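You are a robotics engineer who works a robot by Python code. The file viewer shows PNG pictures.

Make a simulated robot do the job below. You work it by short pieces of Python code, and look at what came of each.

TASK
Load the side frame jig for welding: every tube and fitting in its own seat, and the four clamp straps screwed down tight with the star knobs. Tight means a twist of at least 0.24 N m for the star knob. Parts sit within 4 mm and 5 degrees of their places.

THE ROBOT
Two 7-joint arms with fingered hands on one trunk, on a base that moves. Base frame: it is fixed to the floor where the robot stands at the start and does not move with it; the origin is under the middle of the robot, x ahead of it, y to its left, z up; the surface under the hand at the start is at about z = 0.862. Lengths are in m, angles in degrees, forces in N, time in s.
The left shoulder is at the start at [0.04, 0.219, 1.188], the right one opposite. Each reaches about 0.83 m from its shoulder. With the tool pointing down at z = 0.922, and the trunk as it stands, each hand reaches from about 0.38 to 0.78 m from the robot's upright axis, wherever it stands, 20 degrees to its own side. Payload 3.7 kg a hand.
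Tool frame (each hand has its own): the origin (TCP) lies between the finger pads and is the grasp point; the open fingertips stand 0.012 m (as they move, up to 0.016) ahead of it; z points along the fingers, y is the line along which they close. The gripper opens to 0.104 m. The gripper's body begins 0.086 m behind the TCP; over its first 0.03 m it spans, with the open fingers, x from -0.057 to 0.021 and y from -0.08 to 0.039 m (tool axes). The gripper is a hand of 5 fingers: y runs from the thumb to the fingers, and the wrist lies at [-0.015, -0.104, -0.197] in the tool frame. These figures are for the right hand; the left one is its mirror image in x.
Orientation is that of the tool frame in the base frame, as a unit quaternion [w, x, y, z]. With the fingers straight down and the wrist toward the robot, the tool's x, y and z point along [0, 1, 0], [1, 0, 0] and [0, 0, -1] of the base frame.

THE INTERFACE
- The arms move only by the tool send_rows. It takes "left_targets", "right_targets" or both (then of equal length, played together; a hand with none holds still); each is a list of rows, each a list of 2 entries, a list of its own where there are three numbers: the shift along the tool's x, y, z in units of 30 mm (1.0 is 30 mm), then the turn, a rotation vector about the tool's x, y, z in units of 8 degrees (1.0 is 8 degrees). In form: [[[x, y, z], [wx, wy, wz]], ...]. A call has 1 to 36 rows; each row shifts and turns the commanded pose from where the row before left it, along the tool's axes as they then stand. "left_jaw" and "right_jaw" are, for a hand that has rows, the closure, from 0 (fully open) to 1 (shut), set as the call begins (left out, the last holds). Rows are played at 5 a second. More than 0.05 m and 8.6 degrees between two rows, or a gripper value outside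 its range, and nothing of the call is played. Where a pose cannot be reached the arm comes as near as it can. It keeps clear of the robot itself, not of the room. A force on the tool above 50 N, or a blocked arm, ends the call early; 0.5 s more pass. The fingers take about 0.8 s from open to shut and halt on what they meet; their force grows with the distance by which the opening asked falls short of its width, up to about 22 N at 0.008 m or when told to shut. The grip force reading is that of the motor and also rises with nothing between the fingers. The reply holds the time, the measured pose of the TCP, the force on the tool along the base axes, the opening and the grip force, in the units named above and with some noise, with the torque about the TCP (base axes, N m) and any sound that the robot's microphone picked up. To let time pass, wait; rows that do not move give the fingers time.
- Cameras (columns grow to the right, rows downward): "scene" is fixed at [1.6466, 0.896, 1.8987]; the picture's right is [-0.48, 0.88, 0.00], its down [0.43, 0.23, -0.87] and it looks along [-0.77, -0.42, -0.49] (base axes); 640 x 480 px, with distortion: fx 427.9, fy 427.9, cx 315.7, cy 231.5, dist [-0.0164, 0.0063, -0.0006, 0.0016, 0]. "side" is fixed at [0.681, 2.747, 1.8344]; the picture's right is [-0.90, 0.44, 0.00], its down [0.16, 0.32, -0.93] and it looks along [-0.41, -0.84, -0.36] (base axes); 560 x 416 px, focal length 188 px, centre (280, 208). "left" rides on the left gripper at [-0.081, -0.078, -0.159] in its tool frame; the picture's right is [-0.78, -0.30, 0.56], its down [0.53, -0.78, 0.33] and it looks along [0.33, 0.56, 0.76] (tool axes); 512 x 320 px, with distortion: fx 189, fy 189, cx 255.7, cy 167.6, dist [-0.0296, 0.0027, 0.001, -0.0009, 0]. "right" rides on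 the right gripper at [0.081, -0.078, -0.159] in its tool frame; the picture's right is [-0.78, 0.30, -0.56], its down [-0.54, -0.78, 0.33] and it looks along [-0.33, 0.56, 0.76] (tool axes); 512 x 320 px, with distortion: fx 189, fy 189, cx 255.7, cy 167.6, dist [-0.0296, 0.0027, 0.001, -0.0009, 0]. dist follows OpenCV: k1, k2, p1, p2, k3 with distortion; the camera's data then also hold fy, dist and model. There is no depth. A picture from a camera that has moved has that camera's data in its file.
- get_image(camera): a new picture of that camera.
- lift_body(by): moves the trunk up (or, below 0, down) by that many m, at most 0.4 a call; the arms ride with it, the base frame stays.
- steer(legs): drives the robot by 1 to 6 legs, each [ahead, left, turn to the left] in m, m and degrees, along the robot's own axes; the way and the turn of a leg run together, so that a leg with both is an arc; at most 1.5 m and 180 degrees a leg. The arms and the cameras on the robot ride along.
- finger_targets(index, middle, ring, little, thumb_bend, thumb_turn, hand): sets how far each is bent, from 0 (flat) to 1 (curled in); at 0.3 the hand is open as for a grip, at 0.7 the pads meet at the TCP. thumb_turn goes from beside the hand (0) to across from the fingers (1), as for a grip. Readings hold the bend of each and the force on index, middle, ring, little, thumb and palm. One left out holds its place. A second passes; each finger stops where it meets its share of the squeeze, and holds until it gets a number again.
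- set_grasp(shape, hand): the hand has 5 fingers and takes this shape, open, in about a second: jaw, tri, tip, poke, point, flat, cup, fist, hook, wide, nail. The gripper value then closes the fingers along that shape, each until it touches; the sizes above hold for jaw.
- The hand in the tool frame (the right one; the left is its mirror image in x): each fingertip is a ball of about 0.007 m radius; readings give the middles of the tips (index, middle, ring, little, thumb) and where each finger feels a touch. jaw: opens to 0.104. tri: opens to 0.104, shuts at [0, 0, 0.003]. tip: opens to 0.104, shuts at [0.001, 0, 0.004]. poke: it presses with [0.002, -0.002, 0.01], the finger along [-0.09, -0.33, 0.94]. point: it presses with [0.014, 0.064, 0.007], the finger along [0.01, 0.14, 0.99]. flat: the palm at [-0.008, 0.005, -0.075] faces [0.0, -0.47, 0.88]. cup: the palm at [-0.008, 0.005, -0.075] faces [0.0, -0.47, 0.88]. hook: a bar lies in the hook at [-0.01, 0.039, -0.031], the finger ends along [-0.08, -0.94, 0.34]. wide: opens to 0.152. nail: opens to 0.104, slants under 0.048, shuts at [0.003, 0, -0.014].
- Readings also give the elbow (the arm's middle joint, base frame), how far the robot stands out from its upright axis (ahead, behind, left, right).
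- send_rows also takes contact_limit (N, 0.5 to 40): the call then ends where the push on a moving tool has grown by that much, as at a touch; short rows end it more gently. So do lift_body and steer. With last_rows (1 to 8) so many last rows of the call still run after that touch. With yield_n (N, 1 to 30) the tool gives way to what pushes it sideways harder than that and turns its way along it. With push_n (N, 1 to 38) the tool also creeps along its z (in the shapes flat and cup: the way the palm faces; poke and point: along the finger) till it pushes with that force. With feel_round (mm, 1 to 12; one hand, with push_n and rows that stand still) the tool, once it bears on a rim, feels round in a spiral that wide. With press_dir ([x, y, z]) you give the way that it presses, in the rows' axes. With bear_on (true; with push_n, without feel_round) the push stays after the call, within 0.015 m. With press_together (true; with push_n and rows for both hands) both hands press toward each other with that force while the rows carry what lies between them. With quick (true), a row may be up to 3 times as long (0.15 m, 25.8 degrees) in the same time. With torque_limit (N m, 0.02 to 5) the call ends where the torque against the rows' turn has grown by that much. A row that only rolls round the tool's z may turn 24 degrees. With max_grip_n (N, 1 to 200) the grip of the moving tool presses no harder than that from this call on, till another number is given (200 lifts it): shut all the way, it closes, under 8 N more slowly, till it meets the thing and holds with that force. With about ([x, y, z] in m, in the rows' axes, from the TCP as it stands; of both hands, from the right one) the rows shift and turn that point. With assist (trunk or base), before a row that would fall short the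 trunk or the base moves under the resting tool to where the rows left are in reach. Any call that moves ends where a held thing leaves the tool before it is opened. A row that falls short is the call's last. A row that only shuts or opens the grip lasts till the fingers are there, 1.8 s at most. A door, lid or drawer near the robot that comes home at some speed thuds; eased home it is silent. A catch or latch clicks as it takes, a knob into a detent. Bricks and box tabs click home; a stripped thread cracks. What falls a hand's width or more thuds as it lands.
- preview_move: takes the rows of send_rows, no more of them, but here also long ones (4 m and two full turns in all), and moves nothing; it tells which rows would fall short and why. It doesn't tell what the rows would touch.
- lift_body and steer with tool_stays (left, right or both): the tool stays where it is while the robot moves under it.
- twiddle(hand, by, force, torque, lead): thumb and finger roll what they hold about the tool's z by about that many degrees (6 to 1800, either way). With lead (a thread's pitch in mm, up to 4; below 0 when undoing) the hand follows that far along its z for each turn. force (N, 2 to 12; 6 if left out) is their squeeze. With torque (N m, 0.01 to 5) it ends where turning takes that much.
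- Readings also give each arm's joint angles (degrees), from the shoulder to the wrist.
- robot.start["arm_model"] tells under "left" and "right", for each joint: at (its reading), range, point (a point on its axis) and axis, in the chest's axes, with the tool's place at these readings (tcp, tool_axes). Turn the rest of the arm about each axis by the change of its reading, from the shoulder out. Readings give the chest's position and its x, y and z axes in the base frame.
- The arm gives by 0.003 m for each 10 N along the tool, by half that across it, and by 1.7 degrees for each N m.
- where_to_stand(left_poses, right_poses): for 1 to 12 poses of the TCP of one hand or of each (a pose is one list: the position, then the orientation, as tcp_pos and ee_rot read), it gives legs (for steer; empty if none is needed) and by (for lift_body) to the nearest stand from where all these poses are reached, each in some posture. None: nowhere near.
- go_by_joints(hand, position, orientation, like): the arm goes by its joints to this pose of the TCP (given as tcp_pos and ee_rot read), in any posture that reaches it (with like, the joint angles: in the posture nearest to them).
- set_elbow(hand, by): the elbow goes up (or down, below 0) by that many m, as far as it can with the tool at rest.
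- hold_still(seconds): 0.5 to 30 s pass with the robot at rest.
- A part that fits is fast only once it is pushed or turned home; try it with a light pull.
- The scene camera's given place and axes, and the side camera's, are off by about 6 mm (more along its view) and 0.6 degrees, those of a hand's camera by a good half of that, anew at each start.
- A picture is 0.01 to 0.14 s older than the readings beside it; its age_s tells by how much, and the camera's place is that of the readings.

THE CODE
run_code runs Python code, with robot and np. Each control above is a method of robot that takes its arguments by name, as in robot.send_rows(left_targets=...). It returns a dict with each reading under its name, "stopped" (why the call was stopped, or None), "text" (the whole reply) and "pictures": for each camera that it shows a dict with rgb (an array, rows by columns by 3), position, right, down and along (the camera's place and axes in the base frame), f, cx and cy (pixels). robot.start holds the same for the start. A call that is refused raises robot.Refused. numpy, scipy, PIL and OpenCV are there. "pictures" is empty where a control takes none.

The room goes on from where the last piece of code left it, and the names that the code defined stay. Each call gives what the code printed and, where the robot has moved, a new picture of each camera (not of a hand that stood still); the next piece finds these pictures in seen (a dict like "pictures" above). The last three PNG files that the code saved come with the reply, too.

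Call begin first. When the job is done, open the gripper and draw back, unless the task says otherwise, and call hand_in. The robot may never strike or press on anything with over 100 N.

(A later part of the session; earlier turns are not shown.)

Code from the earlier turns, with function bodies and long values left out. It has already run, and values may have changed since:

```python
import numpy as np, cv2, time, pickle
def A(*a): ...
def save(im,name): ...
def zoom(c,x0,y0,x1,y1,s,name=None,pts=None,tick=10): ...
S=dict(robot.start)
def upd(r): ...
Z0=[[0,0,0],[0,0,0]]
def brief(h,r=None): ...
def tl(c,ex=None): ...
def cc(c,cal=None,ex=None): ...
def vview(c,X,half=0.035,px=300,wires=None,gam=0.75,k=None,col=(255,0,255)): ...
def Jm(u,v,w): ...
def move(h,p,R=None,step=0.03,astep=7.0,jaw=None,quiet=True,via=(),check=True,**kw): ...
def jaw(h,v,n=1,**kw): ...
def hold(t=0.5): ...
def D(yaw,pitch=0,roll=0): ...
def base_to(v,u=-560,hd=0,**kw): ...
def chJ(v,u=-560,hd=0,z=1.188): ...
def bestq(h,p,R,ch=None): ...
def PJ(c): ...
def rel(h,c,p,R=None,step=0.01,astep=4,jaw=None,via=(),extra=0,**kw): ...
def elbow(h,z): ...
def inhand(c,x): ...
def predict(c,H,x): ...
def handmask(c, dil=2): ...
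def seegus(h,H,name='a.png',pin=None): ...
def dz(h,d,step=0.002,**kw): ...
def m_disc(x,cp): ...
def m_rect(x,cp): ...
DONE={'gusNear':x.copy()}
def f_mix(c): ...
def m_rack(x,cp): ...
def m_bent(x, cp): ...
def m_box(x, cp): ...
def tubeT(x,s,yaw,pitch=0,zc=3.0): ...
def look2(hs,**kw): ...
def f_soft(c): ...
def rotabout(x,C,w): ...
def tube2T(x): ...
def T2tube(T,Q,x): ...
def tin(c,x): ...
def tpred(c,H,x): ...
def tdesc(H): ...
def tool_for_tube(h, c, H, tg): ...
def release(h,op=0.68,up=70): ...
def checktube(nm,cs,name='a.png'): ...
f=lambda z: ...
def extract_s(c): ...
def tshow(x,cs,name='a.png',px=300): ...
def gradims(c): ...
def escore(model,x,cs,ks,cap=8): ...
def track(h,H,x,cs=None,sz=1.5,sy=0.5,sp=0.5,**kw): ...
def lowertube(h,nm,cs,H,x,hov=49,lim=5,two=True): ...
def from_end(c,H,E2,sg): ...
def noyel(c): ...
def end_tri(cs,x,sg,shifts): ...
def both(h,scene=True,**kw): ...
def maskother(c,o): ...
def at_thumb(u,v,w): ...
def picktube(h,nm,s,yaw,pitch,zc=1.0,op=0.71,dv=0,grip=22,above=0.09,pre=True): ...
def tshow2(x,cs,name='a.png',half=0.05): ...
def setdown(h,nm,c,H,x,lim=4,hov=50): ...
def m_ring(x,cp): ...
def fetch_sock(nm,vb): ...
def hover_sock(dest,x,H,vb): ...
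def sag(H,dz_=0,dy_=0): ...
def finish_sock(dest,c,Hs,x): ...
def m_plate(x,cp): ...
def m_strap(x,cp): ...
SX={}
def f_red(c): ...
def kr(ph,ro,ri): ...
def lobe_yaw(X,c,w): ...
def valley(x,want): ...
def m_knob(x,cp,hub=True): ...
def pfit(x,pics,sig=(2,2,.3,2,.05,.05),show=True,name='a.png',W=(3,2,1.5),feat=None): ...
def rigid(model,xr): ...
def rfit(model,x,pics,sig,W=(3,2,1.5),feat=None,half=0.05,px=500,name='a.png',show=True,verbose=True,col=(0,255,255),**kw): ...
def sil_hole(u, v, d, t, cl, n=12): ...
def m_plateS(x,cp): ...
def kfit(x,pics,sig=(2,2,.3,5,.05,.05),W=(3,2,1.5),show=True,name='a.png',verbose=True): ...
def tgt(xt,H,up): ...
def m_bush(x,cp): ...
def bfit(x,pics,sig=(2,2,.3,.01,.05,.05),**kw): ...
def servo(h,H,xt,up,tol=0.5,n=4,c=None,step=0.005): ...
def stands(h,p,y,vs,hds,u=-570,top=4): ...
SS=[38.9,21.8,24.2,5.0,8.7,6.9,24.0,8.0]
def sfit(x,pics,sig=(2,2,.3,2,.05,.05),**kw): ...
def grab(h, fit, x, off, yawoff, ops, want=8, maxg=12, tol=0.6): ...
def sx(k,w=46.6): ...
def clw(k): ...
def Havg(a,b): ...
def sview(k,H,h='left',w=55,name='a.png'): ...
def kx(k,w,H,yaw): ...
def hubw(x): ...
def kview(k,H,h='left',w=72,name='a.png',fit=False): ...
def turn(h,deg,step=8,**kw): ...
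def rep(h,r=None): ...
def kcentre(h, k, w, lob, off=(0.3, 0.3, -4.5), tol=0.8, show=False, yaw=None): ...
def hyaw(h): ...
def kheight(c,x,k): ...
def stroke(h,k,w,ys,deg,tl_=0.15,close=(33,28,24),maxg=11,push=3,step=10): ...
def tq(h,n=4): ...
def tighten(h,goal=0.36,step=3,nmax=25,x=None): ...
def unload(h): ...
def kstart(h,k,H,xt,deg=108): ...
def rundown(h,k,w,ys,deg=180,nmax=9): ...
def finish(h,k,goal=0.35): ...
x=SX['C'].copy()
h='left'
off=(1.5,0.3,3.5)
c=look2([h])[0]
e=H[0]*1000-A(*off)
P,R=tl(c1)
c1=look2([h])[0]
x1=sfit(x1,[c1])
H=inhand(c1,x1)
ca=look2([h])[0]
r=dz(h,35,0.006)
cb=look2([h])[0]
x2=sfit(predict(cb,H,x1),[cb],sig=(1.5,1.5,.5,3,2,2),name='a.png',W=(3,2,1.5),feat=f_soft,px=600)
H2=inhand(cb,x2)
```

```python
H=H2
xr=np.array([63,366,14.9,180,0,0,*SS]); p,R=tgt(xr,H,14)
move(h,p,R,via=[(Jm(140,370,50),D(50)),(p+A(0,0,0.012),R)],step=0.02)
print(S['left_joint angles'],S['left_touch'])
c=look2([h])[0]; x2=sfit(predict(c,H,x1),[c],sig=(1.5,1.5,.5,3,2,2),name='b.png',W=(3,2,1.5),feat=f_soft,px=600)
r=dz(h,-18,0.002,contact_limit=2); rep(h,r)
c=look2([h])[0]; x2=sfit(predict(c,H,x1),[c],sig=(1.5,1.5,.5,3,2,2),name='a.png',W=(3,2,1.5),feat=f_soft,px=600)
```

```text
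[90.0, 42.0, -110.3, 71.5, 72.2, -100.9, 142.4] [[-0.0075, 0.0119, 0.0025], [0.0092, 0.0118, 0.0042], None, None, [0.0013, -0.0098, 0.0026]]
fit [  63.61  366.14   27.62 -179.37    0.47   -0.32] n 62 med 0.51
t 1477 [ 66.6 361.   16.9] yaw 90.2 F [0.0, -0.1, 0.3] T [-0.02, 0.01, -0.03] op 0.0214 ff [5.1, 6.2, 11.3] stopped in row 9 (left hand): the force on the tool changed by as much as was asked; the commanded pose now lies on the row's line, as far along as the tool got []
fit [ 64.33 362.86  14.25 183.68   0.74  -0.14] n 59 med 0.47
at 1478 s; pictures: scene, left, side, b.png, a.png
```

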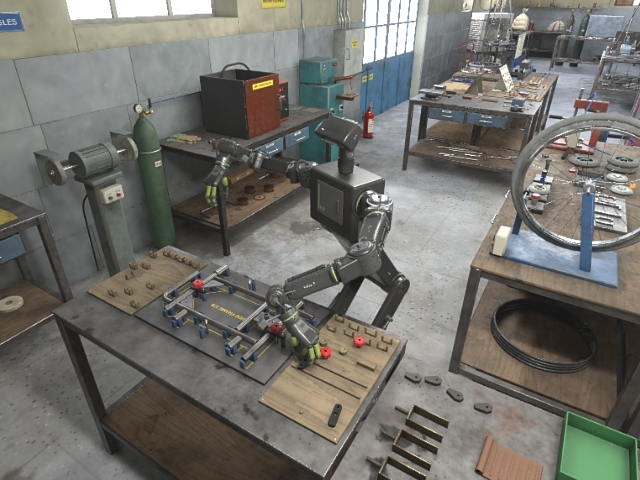

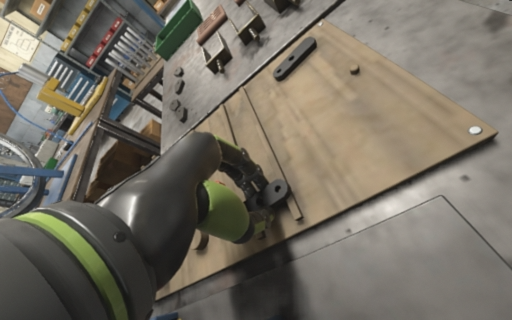

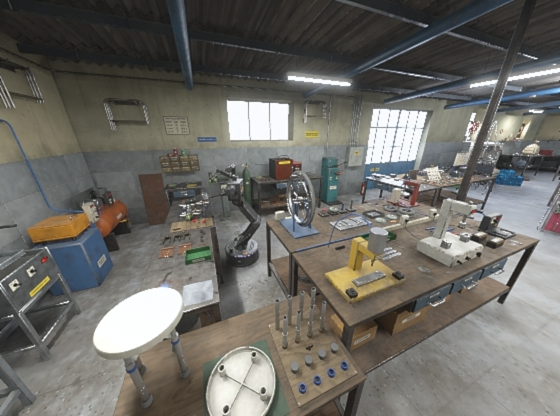

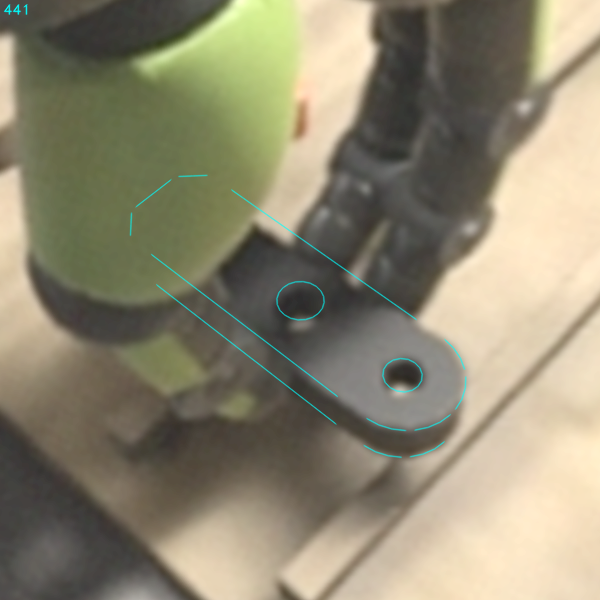

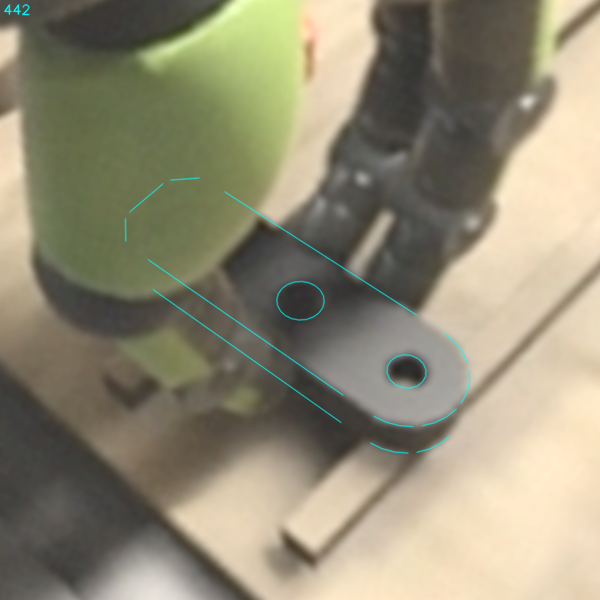

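```python
jaw(h,1-27/104,3); jaw(h,1-40/104,3); dz(h,25,0.008)
xr=x2.copy(); xr[2]=14.8; xr[3]=181; xr[4:6]=0
c1,x1,H=grab('left',sfit,xr,(1.0,0.3,-0.3),-90,(28,23,19.5,16,12.5,9),want=10,maxg=13)
r=dz('left',60,0.008); print(brief('left'),S['left_finger forces'])
c2=look2(['left'])[0]; x2=sfit(predict(c2,H,x1),[c2],sig=(1,1,.4,2,1,1),name='b.png',W=(2,1.5)); H2=inhand(c2,x2); print(np.round(H2[0]*1000,2),np.round(predict(c2,H,x1)[:6],2))
```

```text
fit [ 64.05 363.27  14.71 183.79   0.     0.  ] n 83 med 0.40
fit [ 64.52 362.72  14.63 183.52   0.     0.  ] n 83 med 0.31
err [0.3 0.7 0.3] [ 65.9 361.8  14.6   0.    0.   94. ]
fit [ 64.67 362.63  14.56 183.75   0.     0.  ] n 84 med 0.27
err [0.1 0.4 0.4] [ 65.8 362.   14.7   0.    0.   94. ]
28 0.0291 [0.0, 0.0, 0.1, 0.1, 0.0, 0.0]
23 0.0209 [1.1, 0.9, 0.1, 0.0, 1.6, 0.1]
19.5 0.0219 [2.3, 1.8, 0.1, 0.0, 4.2, 0.0]
16 0.021 [5.7, 4.6, 0.0, 0.0, 10.2, 0.1]
[[-0.0087, 0.0108, 0.0024], [0.0085, 0.0123, 0.0033], None, None, [0.0008, -0.0099, 0.002]]
fit [ 64.34 362.96  14.45 182.72   0.01   0.  ] n 62 med 0.32
[1.34 1.15 0.05] [ 65.8 361.9  14.5   0.1   0.1  94. ]
left p=[0.7842 0.4076 0.9377] z=[-0.002 -0.    -1.   ] y=[-0.01  1.    0.  ] F=[0.0, 0.3, -1.1] T=[-0.02, -0.01, 0.01] open=0.0205 grip=11.1 stop=None [5.5, 4.2, 0.1, 0.1, 9.7, 0.0]
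fit [  62.6   363.29   74.08 -174.09    0.38   -0.37] n 59 med 0.68
[0.96 1.07 0.48] [  62.22  363.35   74.5  -177.3     0.01    0.02]
at 1493 s; pictures: scene, left, side, a.png, b.png
```

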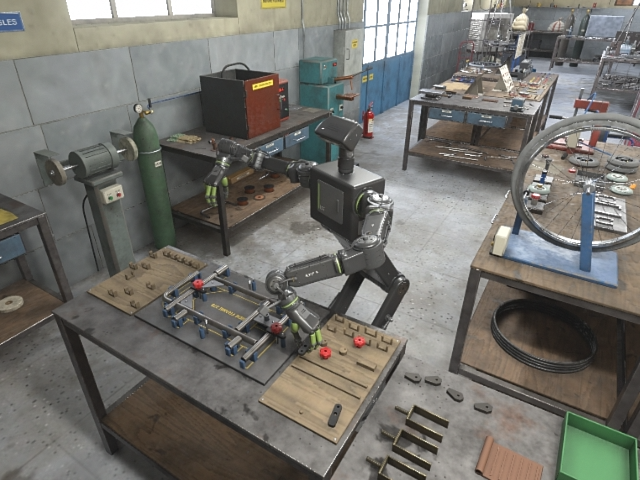

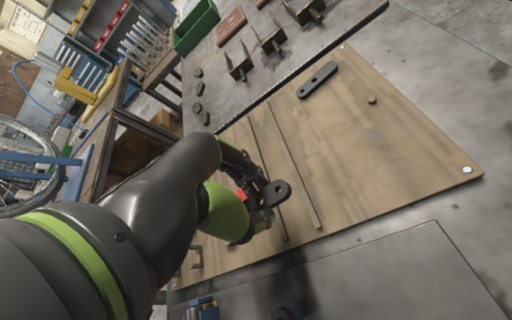

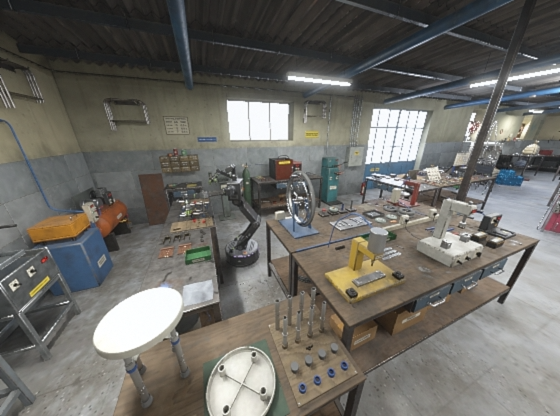

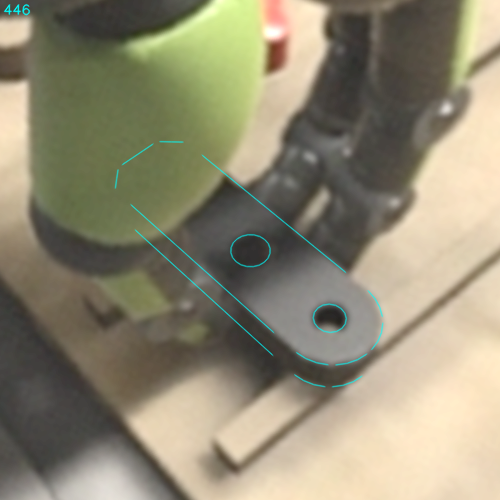

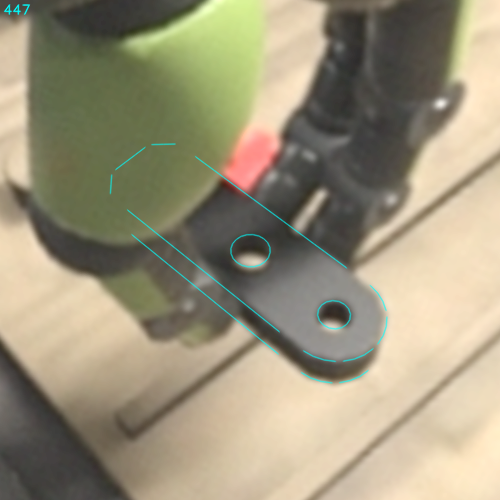

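```python
jaw(h,1-12.5/104,3,max_grip_n=13)
c2=look2(['left'])[0]; print(S['left_touch'])
move(h,Jm(60,330,160),D(45),via=[(Jm(63,363,150),D(85))])
base_to(-340,u=-572,hd=-21)
xt=sx(3,48); p,R=tgt(xt,H,45)
move('left',p,R,via=[(p+A(0,0,0.05),D(60)),(p+A(0,0,0.03),R)]); elbow('left',1.17)
print(S['left_joint angles'])
c=look2([h])[0]; xg=predict(c,H,xt); print(c['nl'],np.round(xg[:6],2))
x3=sfit(xg,[c],sig=(1,1,.3,2,.5,.5),W=(2,1.5),feat=f_soft,px=600,name='b.png'); print(np.round(inhand(c,x3)[0]*1000,2))
save(vview(c,Jm(xg[0],xg[1],65),0.06,800,m_strap(xg,cc(c)['position'])+clw(3),col=(0,255,255))[0],'a.png')
```

```text
[[-0.0077, 0.0113, 0.004], [0.009, 0.0111, 0.0032], None, None, [-0.0002, -0.0103, 0.0022]]
base [-575. -345.] -21.6 None
elbow [0.5345, 0.0376, 1.1724] [86.1, 49.9, -89.4, 49.2, 55.0, -100.3, 109.7]
[86.1, 49.9, -89.4, 49.2, 55.0, -100.3, 109.7]
27 [126.34  -1.47  94.53 179.86   0.17  -0.07]
fit [126.28  -1.31  94.36 179.38   0.17  -0.17] n 60 med 0.55
[1.4  1.31 0.23]
at 1505 s; pictures: scene, right, left, side, b.png, a.png
```

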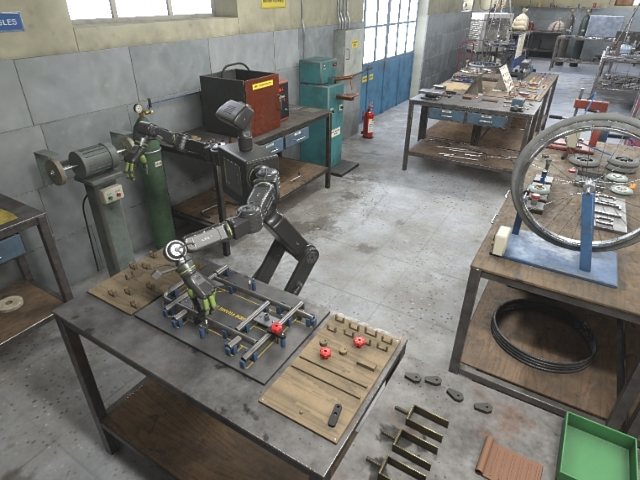

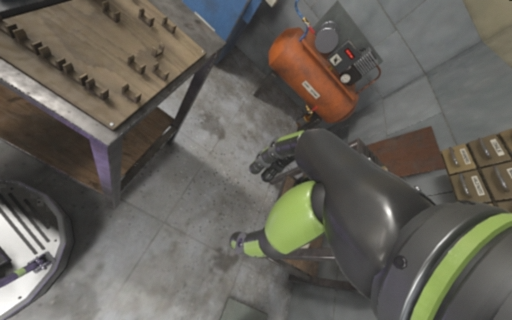

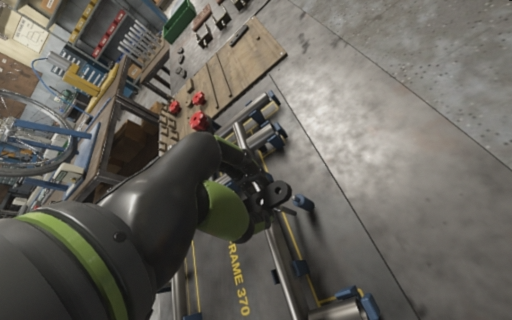

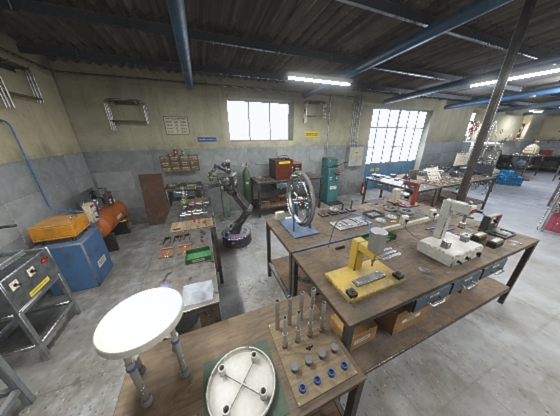

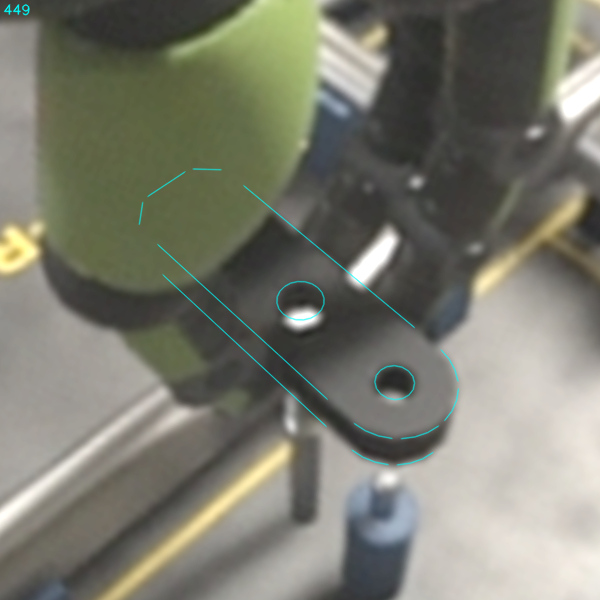

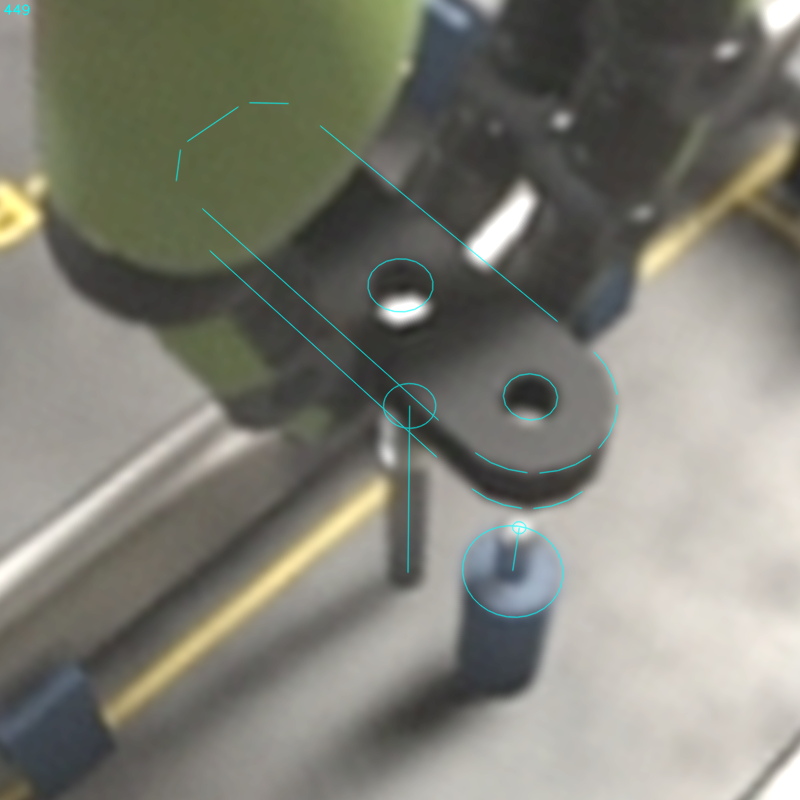

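```python
xt=sx(3,48); xt[0]-=0.25; xt[1]-=0.25
c=servo('left',H,xt,24.5,tol=0.45,c=c,n=5)
xg=predict(c,H,xt); save(vview(c,Jm(*xg[:3]),0.055,700,m_strap(xg,cc(c)['position'])+clw(3),col=(0,255,255))[0],'b.png')
p,R=tgt(xt,H,-2); r=rel('left',c,p,R,step=0.0015,contact_limit=3)
c=look2([h])[0]; xg=predict(c,H,xt); print(c['nl'],np.round(xg[:6],2)); rep(h)
save(vview(c,Jm(*xg[:3]),0.055,700,m_strap(xg,cc(c)['position'])+clw(3),col=(0,255,255))[0],'a.png')
```

```text
27 [126.34  -1.47  94.53 179.86   0.17  -0.07]
19 [125.     0.6   72.7  179.83   0.1   -0.06]
18 [ 126.12    0.02   71.49 -179.7    -0.04    0.3 ]
18 [125.94   0.89  72.85 179.95  -0.08  -0.21]
STOP stopped in row 18 (left hand): the force on the tool changed by as much as was asked; the commanded pose now lies on the row's line, as far along as the tool got
0 [125.64   2.14  47.96 179.98  -0.12  -0.2 ]
t 1514 [127.1   0.3  48.5] yaw 91.2 F [0.6, -0.8, 0.1] T [0.01, 0.02, 0.03] op 0.0196 ff [6.1, 4.7, 11.2]  []
at 1514 s; pictures: scene, left, side, b.png, a.png
```

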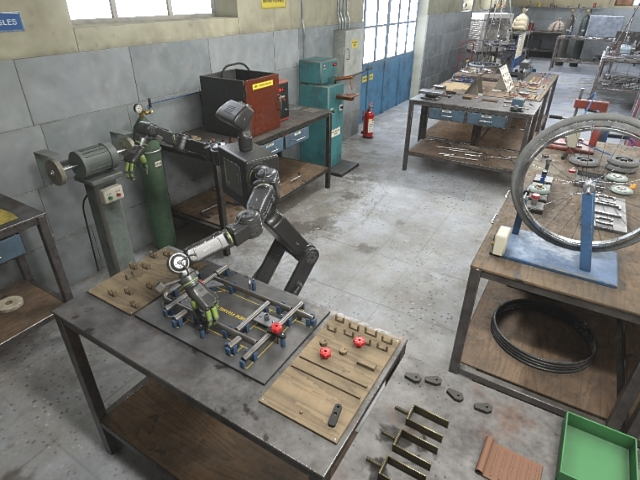

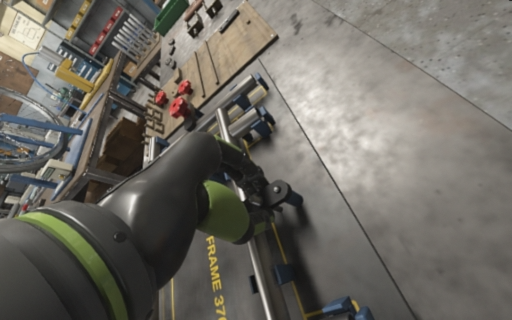

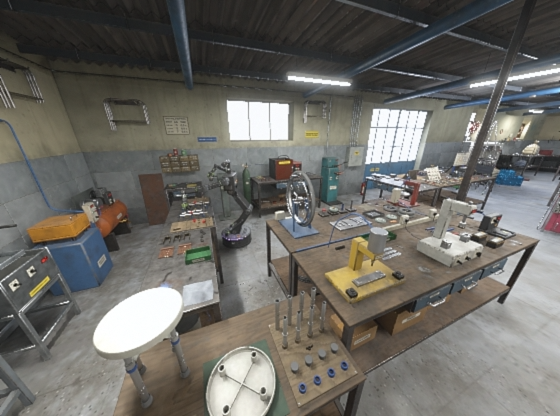

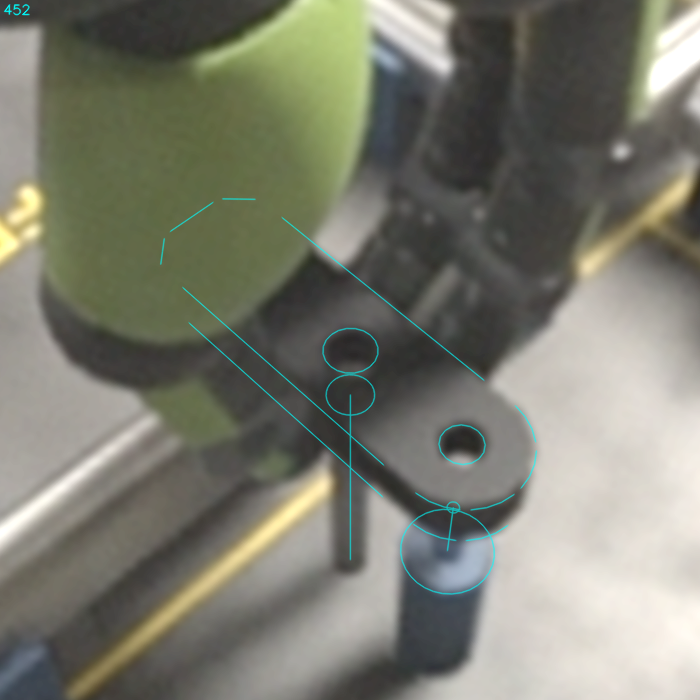

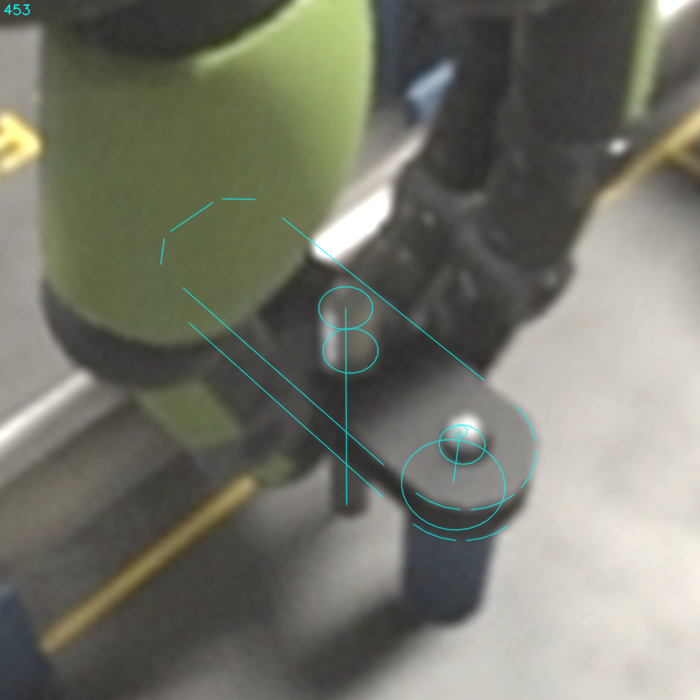

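```python
dz('left',-0.4,0.001)
jaw('left',1-25/104,3); release('left',1-36/104,55)
c=look2([h])[0]; print(c['nl']); xs3=sfit(sx(3,48),[c],sig=(1,1,.5,2,1,1),W=(2.5,1.5),px=600,feat=f_soft,name='b.png'); DONE['strap3']=xs3
move(h,Jm(80,-10,160),D(10),via=[(Jm(126,0,150),D(80))])
base_to(280,u=-574,hd=-22)
x=SX['D'].copy(); x[6:]=SS; x[2]=6.4
move('left',Jm(x[0],x[1],55),D(x[3]),jaw=1-90/104,via=[(Jm(x[0],x[1],120),D(10))])
c=look2([h])[0]; x1=sfit(x,[c],px=600); print(np.round(c['tips']*1000,1),S['left_joint angles'])
```

```text
32
fit [125.29   0.31  47.75 181.25  -0.32   0.08] n 88 med 0.54
base [-567.  281.] -21.7 None
fit [181.81 536.97   6.32  10.39   0.    -0.  ] n 119 med 0.21
[[ -7.   52.    4.7]
 [ 10.1  52.2   4. ]
 [ 24.2  -7.  -54.4]
 [ 36.8  -7.9 -62.7]
 [ -0.8 -53.2   3.3]] [77.9, 60.2, -84.7, 66.5, 59.5, -55.5, 48.4]
at 1529 s; pictures: scene, right, left, side, b.png, a.png
```

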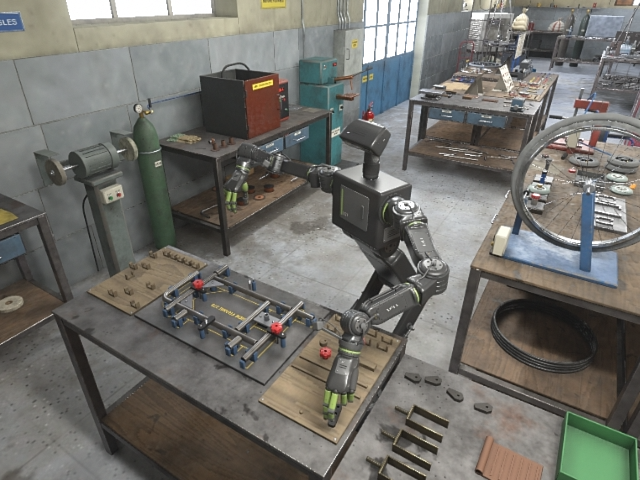

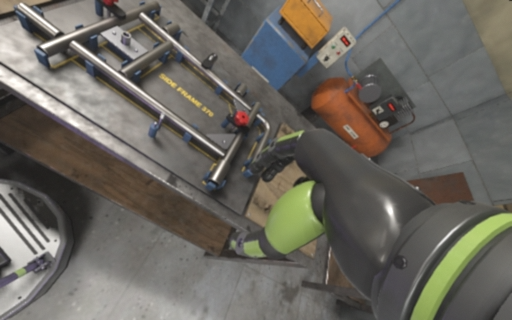

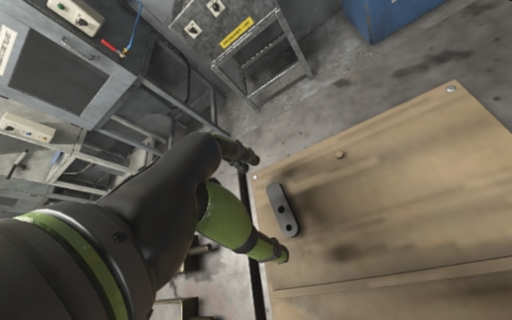

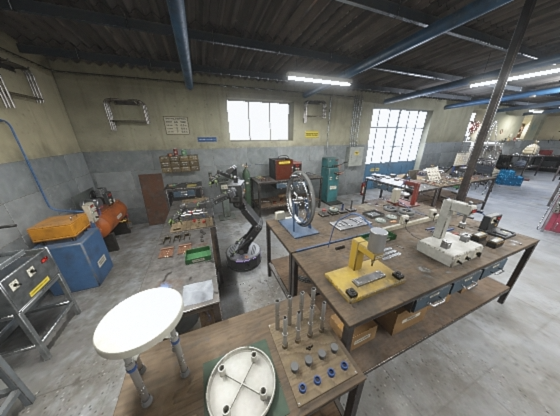

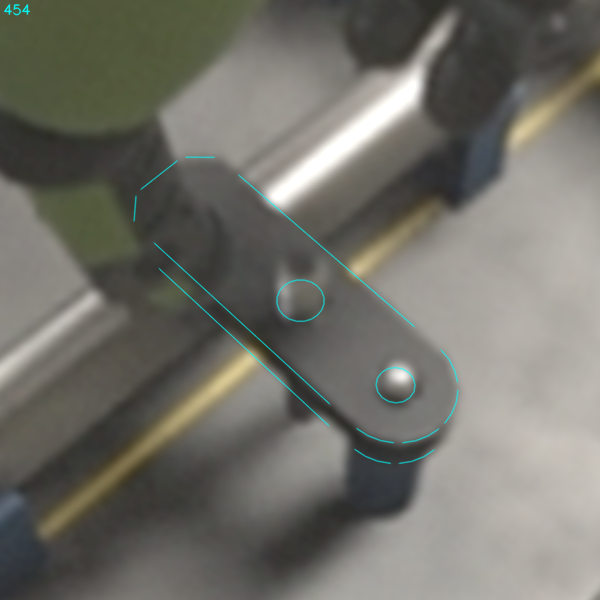

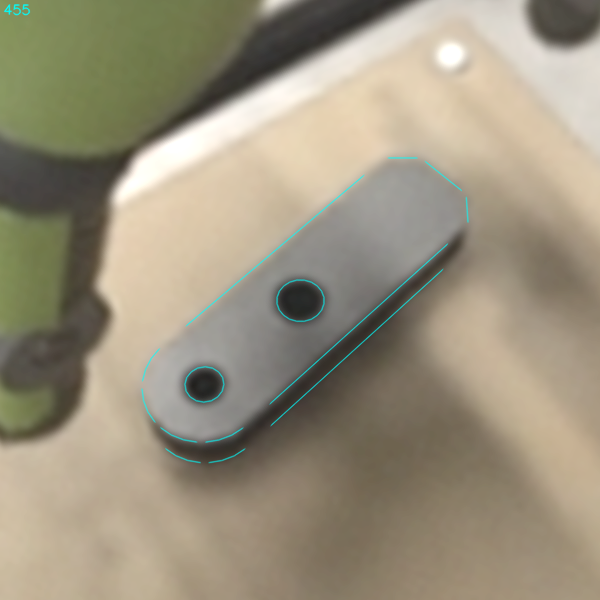

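```python
off=(0.5,-1.3,4.5); R=D(x1[3])
r=rel(h,c,Jm(*x1[:3])-R@A(*off)/1000,R,step=0.008,contact_limit=3)
c1=look2([h])[0]; x1=sfit(x1,[c1],name='b.png'); H=inhand(c1,x1); e=H[0]*1000-A(*off); print('err',np.round(e,1),np.round(PJ(c1),1))
P,R=tl(c1); r=rel(h,c1,P+R@e/1000,R,step=0.002,contact_limit=3)
jaw(h,1-80/104,3,max_grip_n=12)
r=dz(h,-5,0.001,contact_limit=2); rep(h,r); print(S['left_touch'])
for op in (74,70,66,62):
    r=upd(robot.send_rows(left_targets=[Z0]*4,left_jaw=1-op/104,push_n=3.5,max_grip_n=12)); rep(h,r); print(S['left_touch'])
    if S['left_finger forces'][4]>9.5: break
c1=look2([h])[0]; x1=sfit(x1,[c1]); H=inhand(c1,x1); print(np.round(H[0]*1000,1),np.round(PJ(c1),1),np.round(c1['tips'][[0,1,4]]*1000,1).tolist())
```

```text
fit [182.47 537.43   6.28  10.1    0.    -0.  ] n 91 med 0.32
err [ 0.9 -1.7 -0.5] [185.7 536.6  10.3  -0.2   0.2  10.7]
t 1536 [181.7 537.    8.9] yaw 10.7 F [1.1, 0.6, 2.6] T [0.04, -0.09, -0.01] op 0.081 ff [0.0, 1.9, 0.0] stopped in row 4 (left hand): the force on the tool changed by as much as was asked; the commanded pose now lies on the row's line, as far along as the tool got []
[None, [0.0128, 0.0486, 0.0125], None, None, None]
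t 1538 [183.  537.4   8.6] yaw 10.7 F [-1.3, -0.4, 3.3] T [0.06, -0.14, 0.01] op 0.0721 ff [0.1, 3.8, 0.4] None []
[None, [0.0104, 0.0431, 0.0093], None, None, [-0.0001, -0.0373, 0.0026]]
t 1539 [182.8 537.1   8.7] yaw 10.7 F [0.0, -0.1, 2.9] T [0.07, -0.18, -0.03] op 0.0688 ff [0.6, 4.8, 1.4] None []
[[-0.0043, 0.0374, 0.0036], [0.0109, 0.0421, 0.0098], None, None, [-0.0002, -0.0362, 0.0028]]
t 1541 [182.8 537.4   8.5] yaw 10.7 F [0.9, 0.9, 2.2] T [0.09, -0.18, 0.02] op 0.0666 ff [1.7, 5.4, 3.3] None []
[[-0.0056, 0.0376, 0.0036], [0.0111, 0.0411, 0.0078], None, None, [-0.0003, -0.0362, 0.003]]
t 1542 [182.9 537.1   8.8] yaw 10.9 F [0.3, 0.1, 4.6] T [0.06, -0.18, -0.04] op 0.0658 ff [4.6, 10.5, 11.5] None []
[[-0.005, 0.0351, 0.0035], [0.0098, 0.0399, 0.0067], None, None, [0.0, -0.0356, 0.0041]]
fit [182.81 540.08   6.18  12.91   0.    -0.  ] n 72 med 0.42
[2.1 0.5 2.7] [182.7 538.    8.9  -0.1  -0.3  10.9] [[-9.6, 39.3, 4.1], [8.6, 43.1, 3.8], [-0.5, -40.5, 2.7]]
at 1542 s; pictures: scene, left, side, b.png, a.png
```

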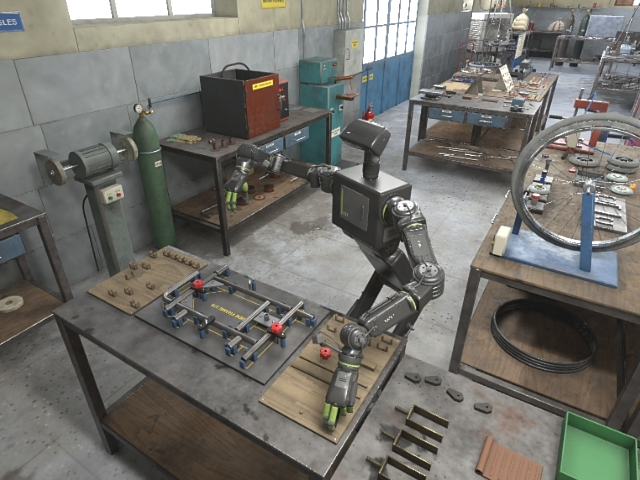

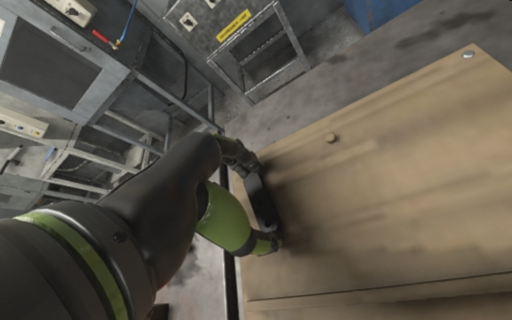

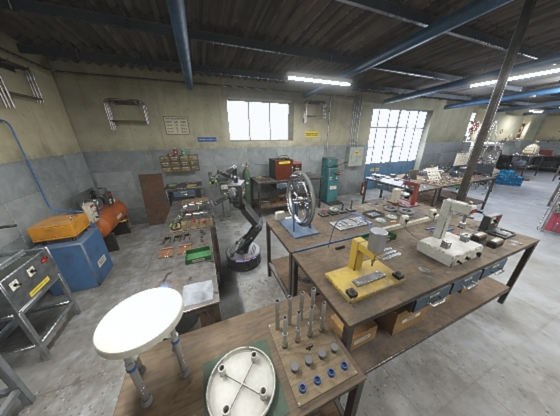

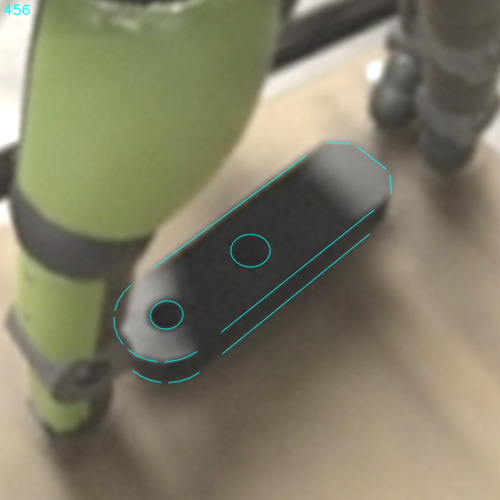

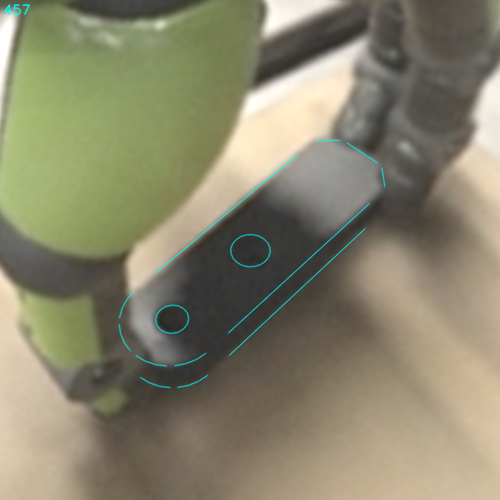

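```python
r=dz(h,18,0.003); rep(h,r); print(S['left_touch'])
c=look2([h])[0]; x2=sfit(predict(c,H,x1),[c],sig=(1.5,1.5,.5,3,2,4),name='b.png',W=(3,2,1.5),feat=f_soft,px=600); H2=inhand(c,x2); print(np.round(H2[0]*1000,1))
if S['left_finger forces'][4]>7 and abs(x2[5])<8:
    H=(H2[0],H[1])
    xr=np.array([63,458,14.9,0,0,0,*SS]); p,R=tgt(xr,H,10)
    move(h,p,R,step=0.015); print(S['left_touch'])
    r=dz(h,-14,0.002,contact_limit=2); rep(h,r)
    c=look2([h])[0]; x2=sfit(predict(c,H,x1),[c],sig=(1.5,1.5,.5,3,2,2),name='a.png',W=(3,2,1.5),feat=f_soft,px=600)
```

```text
t 1544 [182.4 535.2  24.3] yaw 10.9 F [0.1, -1.5, -0.8] T [-0.04, 0.0, -0.03] op 0.0659 ff [4.4, 6.7, 10.9] None []
[[-0.0043, 0.0352, 0.0042], [0.0095, 0.0391, 0.0042], None, None, [0.0003, -0.0346, 0.0028]]
fit [182.23 539.05  21.64  12.53   0.41  -4.55] n 79 med 0.54
[2.5 0.6 3.1]
[[-0.005, 0.0352, 0.0045], [0.0079, 0.0381, 0.0037], None, None, [-0.0002, -0.0347, 0.0035]]
t 1549 [ 62.3 458.   15.6] yaw -2.3 F [0.9, -0.1, -0.1] T [0.01, -0.06, -0.02] op 0.0658 ff [4.4, 7.0, 10.5] stopped in row 7 (left hand): the force on the tool changed by as much as was asked; the commanded pose now lies on the row's line, as far along as the tool got []
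fit [ 62.64 460.12  12.48   0.45  -1.35  -0.51] n 75 med 0.42
at 1549 s; pictures: scene, left, side, b.png, a.png
```

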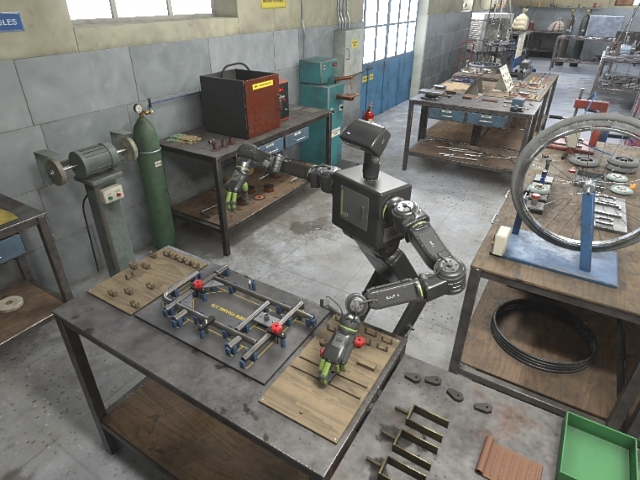

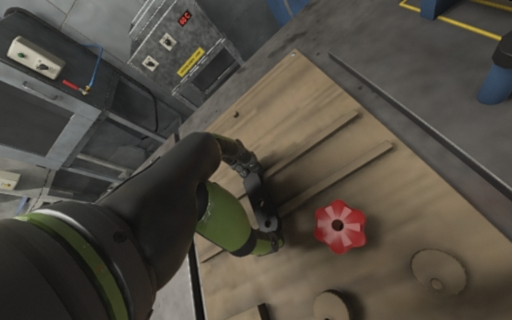

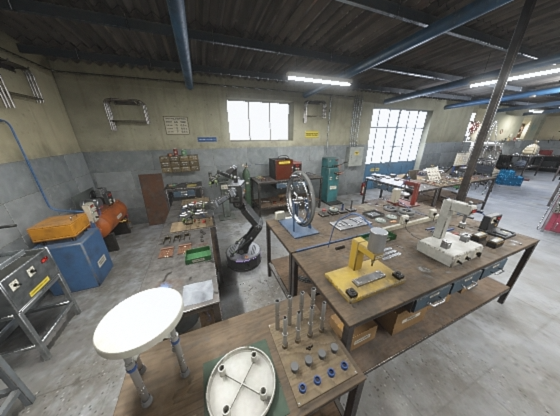

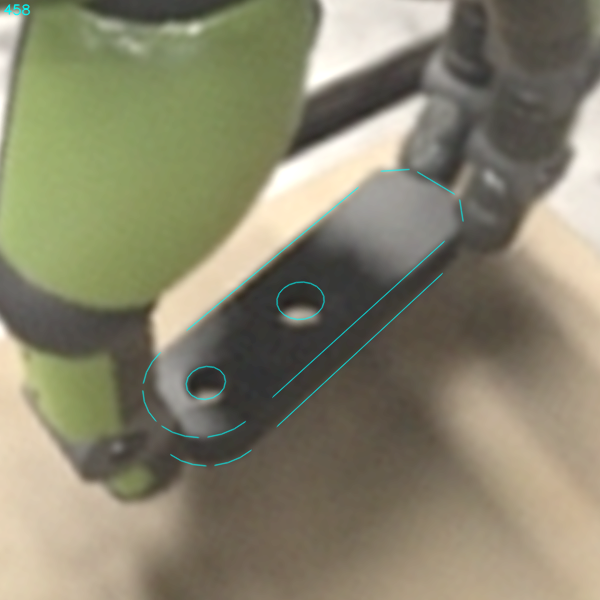

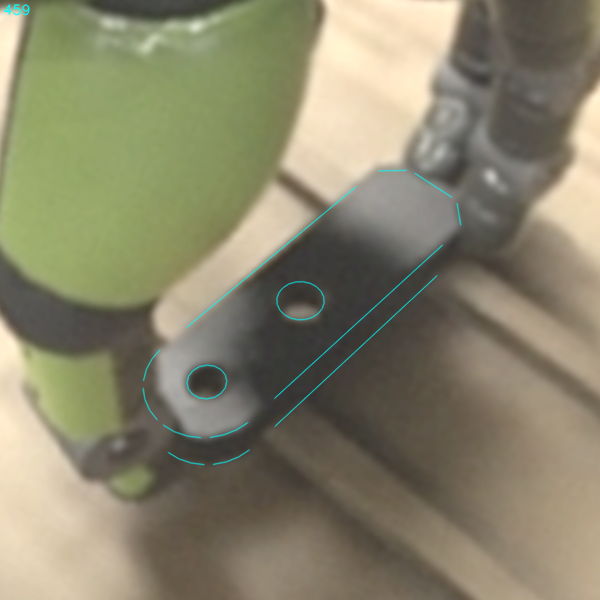

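```python
jaw(h,1-72/104,3); release(h,1-84/104,50)
xr=x2.copy(); xr[2]=14.8; xr[4:6]=0
c=look2([h])[0]; xr=sfit(xr,[c],show=False)
move(h,Jm(xr[0],xr[1],60),D(xr[3]-90),jaw=1-40/104,via=[(Jm(xr[0],xr[1],75),D(-45))]); print(S['left_joint angles'])
c1,x1,H=grab('left',sfit,xr,(1.0,0.3,-0.3),-90,(28,23,19.5,16,12.5),want=11,maxg=13)
r=dz('left',60,0.008); print(brief('left'),S['left_finger forces'])
c2=look2(['left'])[0]; x2=sfit(predict(c2,H,x1),[c2],sig=(1,1,.4,2,1,1),name='b.png',W=(2,1.5)); H2=inhand(c2,x2); print(np.round(H2[0]*1000,2),np.round(predict(c2,H,x1)[:6],2))
for v,u,hd in [(-200,-640,0),(-250,-640,0),(-150,-660,-15),(-150,-620,0)]:
    print(v,u,hd,[(y,(bestq('left',Jm(-130,-19,60),D(y),chJ(v,u,hd)) or [None])[0]) for y in (70,0,-90,-110)])
```

```text
fit [ 60.52 460.66  14.81   0.9    0.     0.  ] n 105 med 0.22
[70.6, 62.4, -73.3, 65.0, 117.6, -71.9, -72.9]
fit [ 60.24 459.45  14.62   1.74   0.     0.  ] n 77 med 0.44
STOP stopped in row 6 (left hand): the force on the tool changed by as much as was asked; the commanded pose now lies on the row's line, as far along as the tool got
fit [ 61.1  459.02  14.57   0.93  -0.     0.  ] n 71 med 0.32
err [-0.1  1.1  3.7] [ 60.1 460.4  18.   -0.1  -0.3 -88.4]
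STOP stopped in row 2 (left hand): the force on the tool changed by as much as was asked; the commanded pose now lies on the row's line, as far along as the tool got
fit [ 60.56 459.56  14.51   0.99  -0.     0.  ] n 85 med 0.35
err [-0.3  1.   3.6] [ 59.8 460.9  17.8  -0.1  -0.2 -88.4]
Traceback (most recent call last):
  File "code172", line 6, in <module>
    c1,x1,H=grab('left',sfit,xr,(1.0,0.3,-0.3),-90,(28,23,19.5,16,12.5),want=11,maxg=13)
            ~~~~^^^^^^^^^^^^^^^^^^^^^^^^^^^^^^^^^^^^^^^^^^^^^^^^^^^^^^^^^^^^^^^^^^^^^^^^
  File "code134", line 11, in grab
    if np.abs(e).max()>2: raise Short('not aligned')
                          ^^^^^^^^^^^^^^^^^^^^^^^^^^
Short: not aligned
at 1563 s; pictures: scene, left, side, b.png
```

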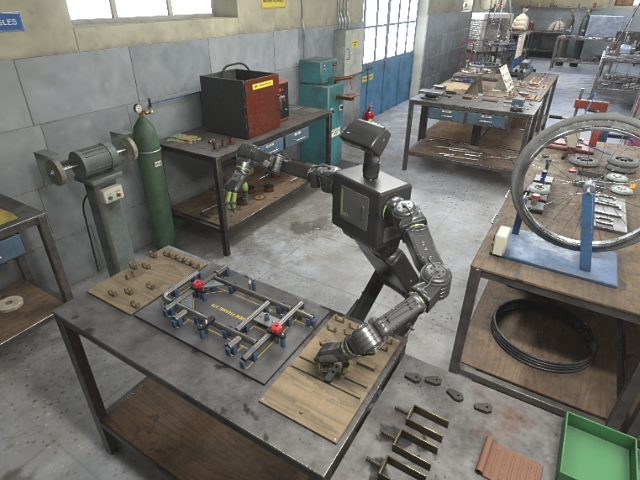

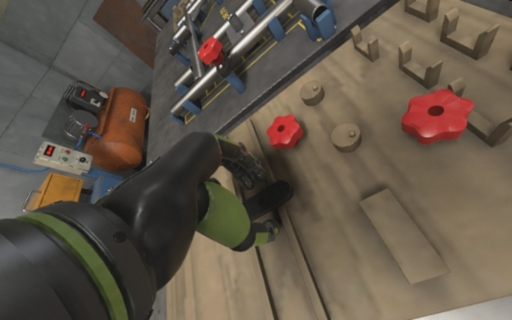

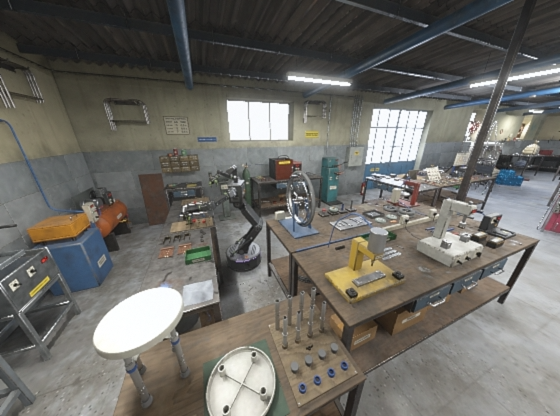

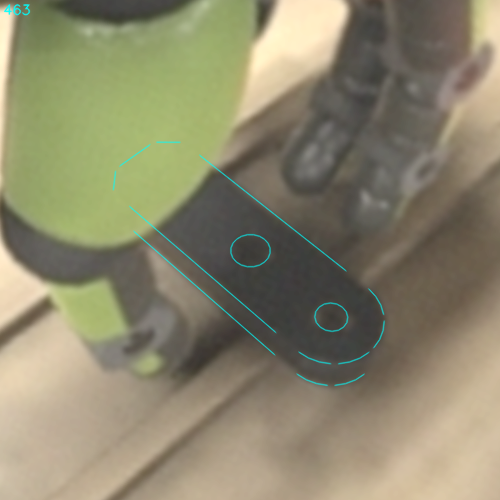

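```python
print(S['left_touch'],S['left_finger forces'])
dz(h,12,0.006)
xr=np.array([60.6,459.5,14.7,1.0,0,0,*SS])
c1,x1,H=grab('left',sfit,xr,(-4.5,0.3,-0.2),-90,(28,23,19.5,16,12.5),want=11,maxg=13)
r=dz('left',60,0.008); print(brief('left'),S['left_finger forces'])
c2=look2(['left'])[0]; x2=sfit(predict(c2,H,x1),[c2],sig=(1,1,.4,2,1,1),name='b.png',W=(2,1.5)); H2=inhand(c2,x2); print(np.round(H2[0]*1000,2),np.round(predict(c2,H,x1)[:6],2))
for v,u,hd in [(-200,-640,0),(-250,-640,0),(-150,-660,-15),(-150,-620,0)]:
    print(v,u,hd,[(y,(bestq('left',Jm(-130,-19,60),D(y),chJ(v,u,hd)) or [None])[0]) for y in (70,0,-90,-110)])
```

```text
[[-0.0126, 0.0311, 0.012], None, None, None, None] [0.9, 0.0, 0.1, 0.1, 0.0, 0.0]
fit [ 61.09 459.41  14.58   1.12  -0.     0.  ] n 89 med 0.38
fit [ 60.5  459.53  14.55   1.04  -0.     0.  ] n 66 med 0.25
err [ 0.5 -0.1 -0.6] [ 64.5 459.8  13.8   0.    0.4 -88.9]
28 0.0293 [0.0, 0.1, 0.1, 0.1, 0.0, 0.1]
23 0.0227 [0.7, 0.5, 0.0, 0.1, 0.6, 0.0]
19.5 0.021 [2.5, 2.7, 0.0, 0.1, 5.3, 0.0]
16 0.0186 [4.8, 4.1, 0.1, 0.0, 8.5, 0.1]
12.5 0.0189 [6.4, 5.4, 0.1, 0.1, 11.7, 0.0]
[[-0.0081, 0.0109, 0.0046], [0.0098, 0.0116, 0.0042], None, None, [0.0006, -0.0099, 0.0012]]
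fit [ 60.75 458.92  14.52   0.97   0.     0.  ] n 44 med 0.41
[-4.36  1.06 -0.76] [ 65.1 460.1  13.8   0.1   0.3 -88.9]
left p=[0.7923 0.5054 0.9373] z=[-0.002  0.004 -1.   ] y=[-0.038 -0.999 -0.004] F=[0.1, -0.1, -1.2] T=[-0.01, 0.0, 0.0] open=0.0189 grip=13.1 stop=None [6.3, 5.2, 0.0, 0.0, 11.5, 0.0]
fit [ 61.35 458.37  75.03   1.46   0.18   0.02] n 60 med 0.54
[-4.48  1.26 -0.58] [ 61.46 458.57  75.2    0.99  -0.01  -0.01]
-200 -640 0 [(70, 24), (0, 31), (-90, 48), (-110, 38)]
-250 -640 0 [(70, 25), (0, 31), (-90, 45), (-110, 35)]
-150 -660 -15 [(70, 21), (0, 24), (-90, 53), (-110, 42)]
-150 -620 0 [(70, 24), (0, 28), (-90, 53), (-110, 42)]
at 1575 s; pictures: scene, left, side, a.png, b.png
```

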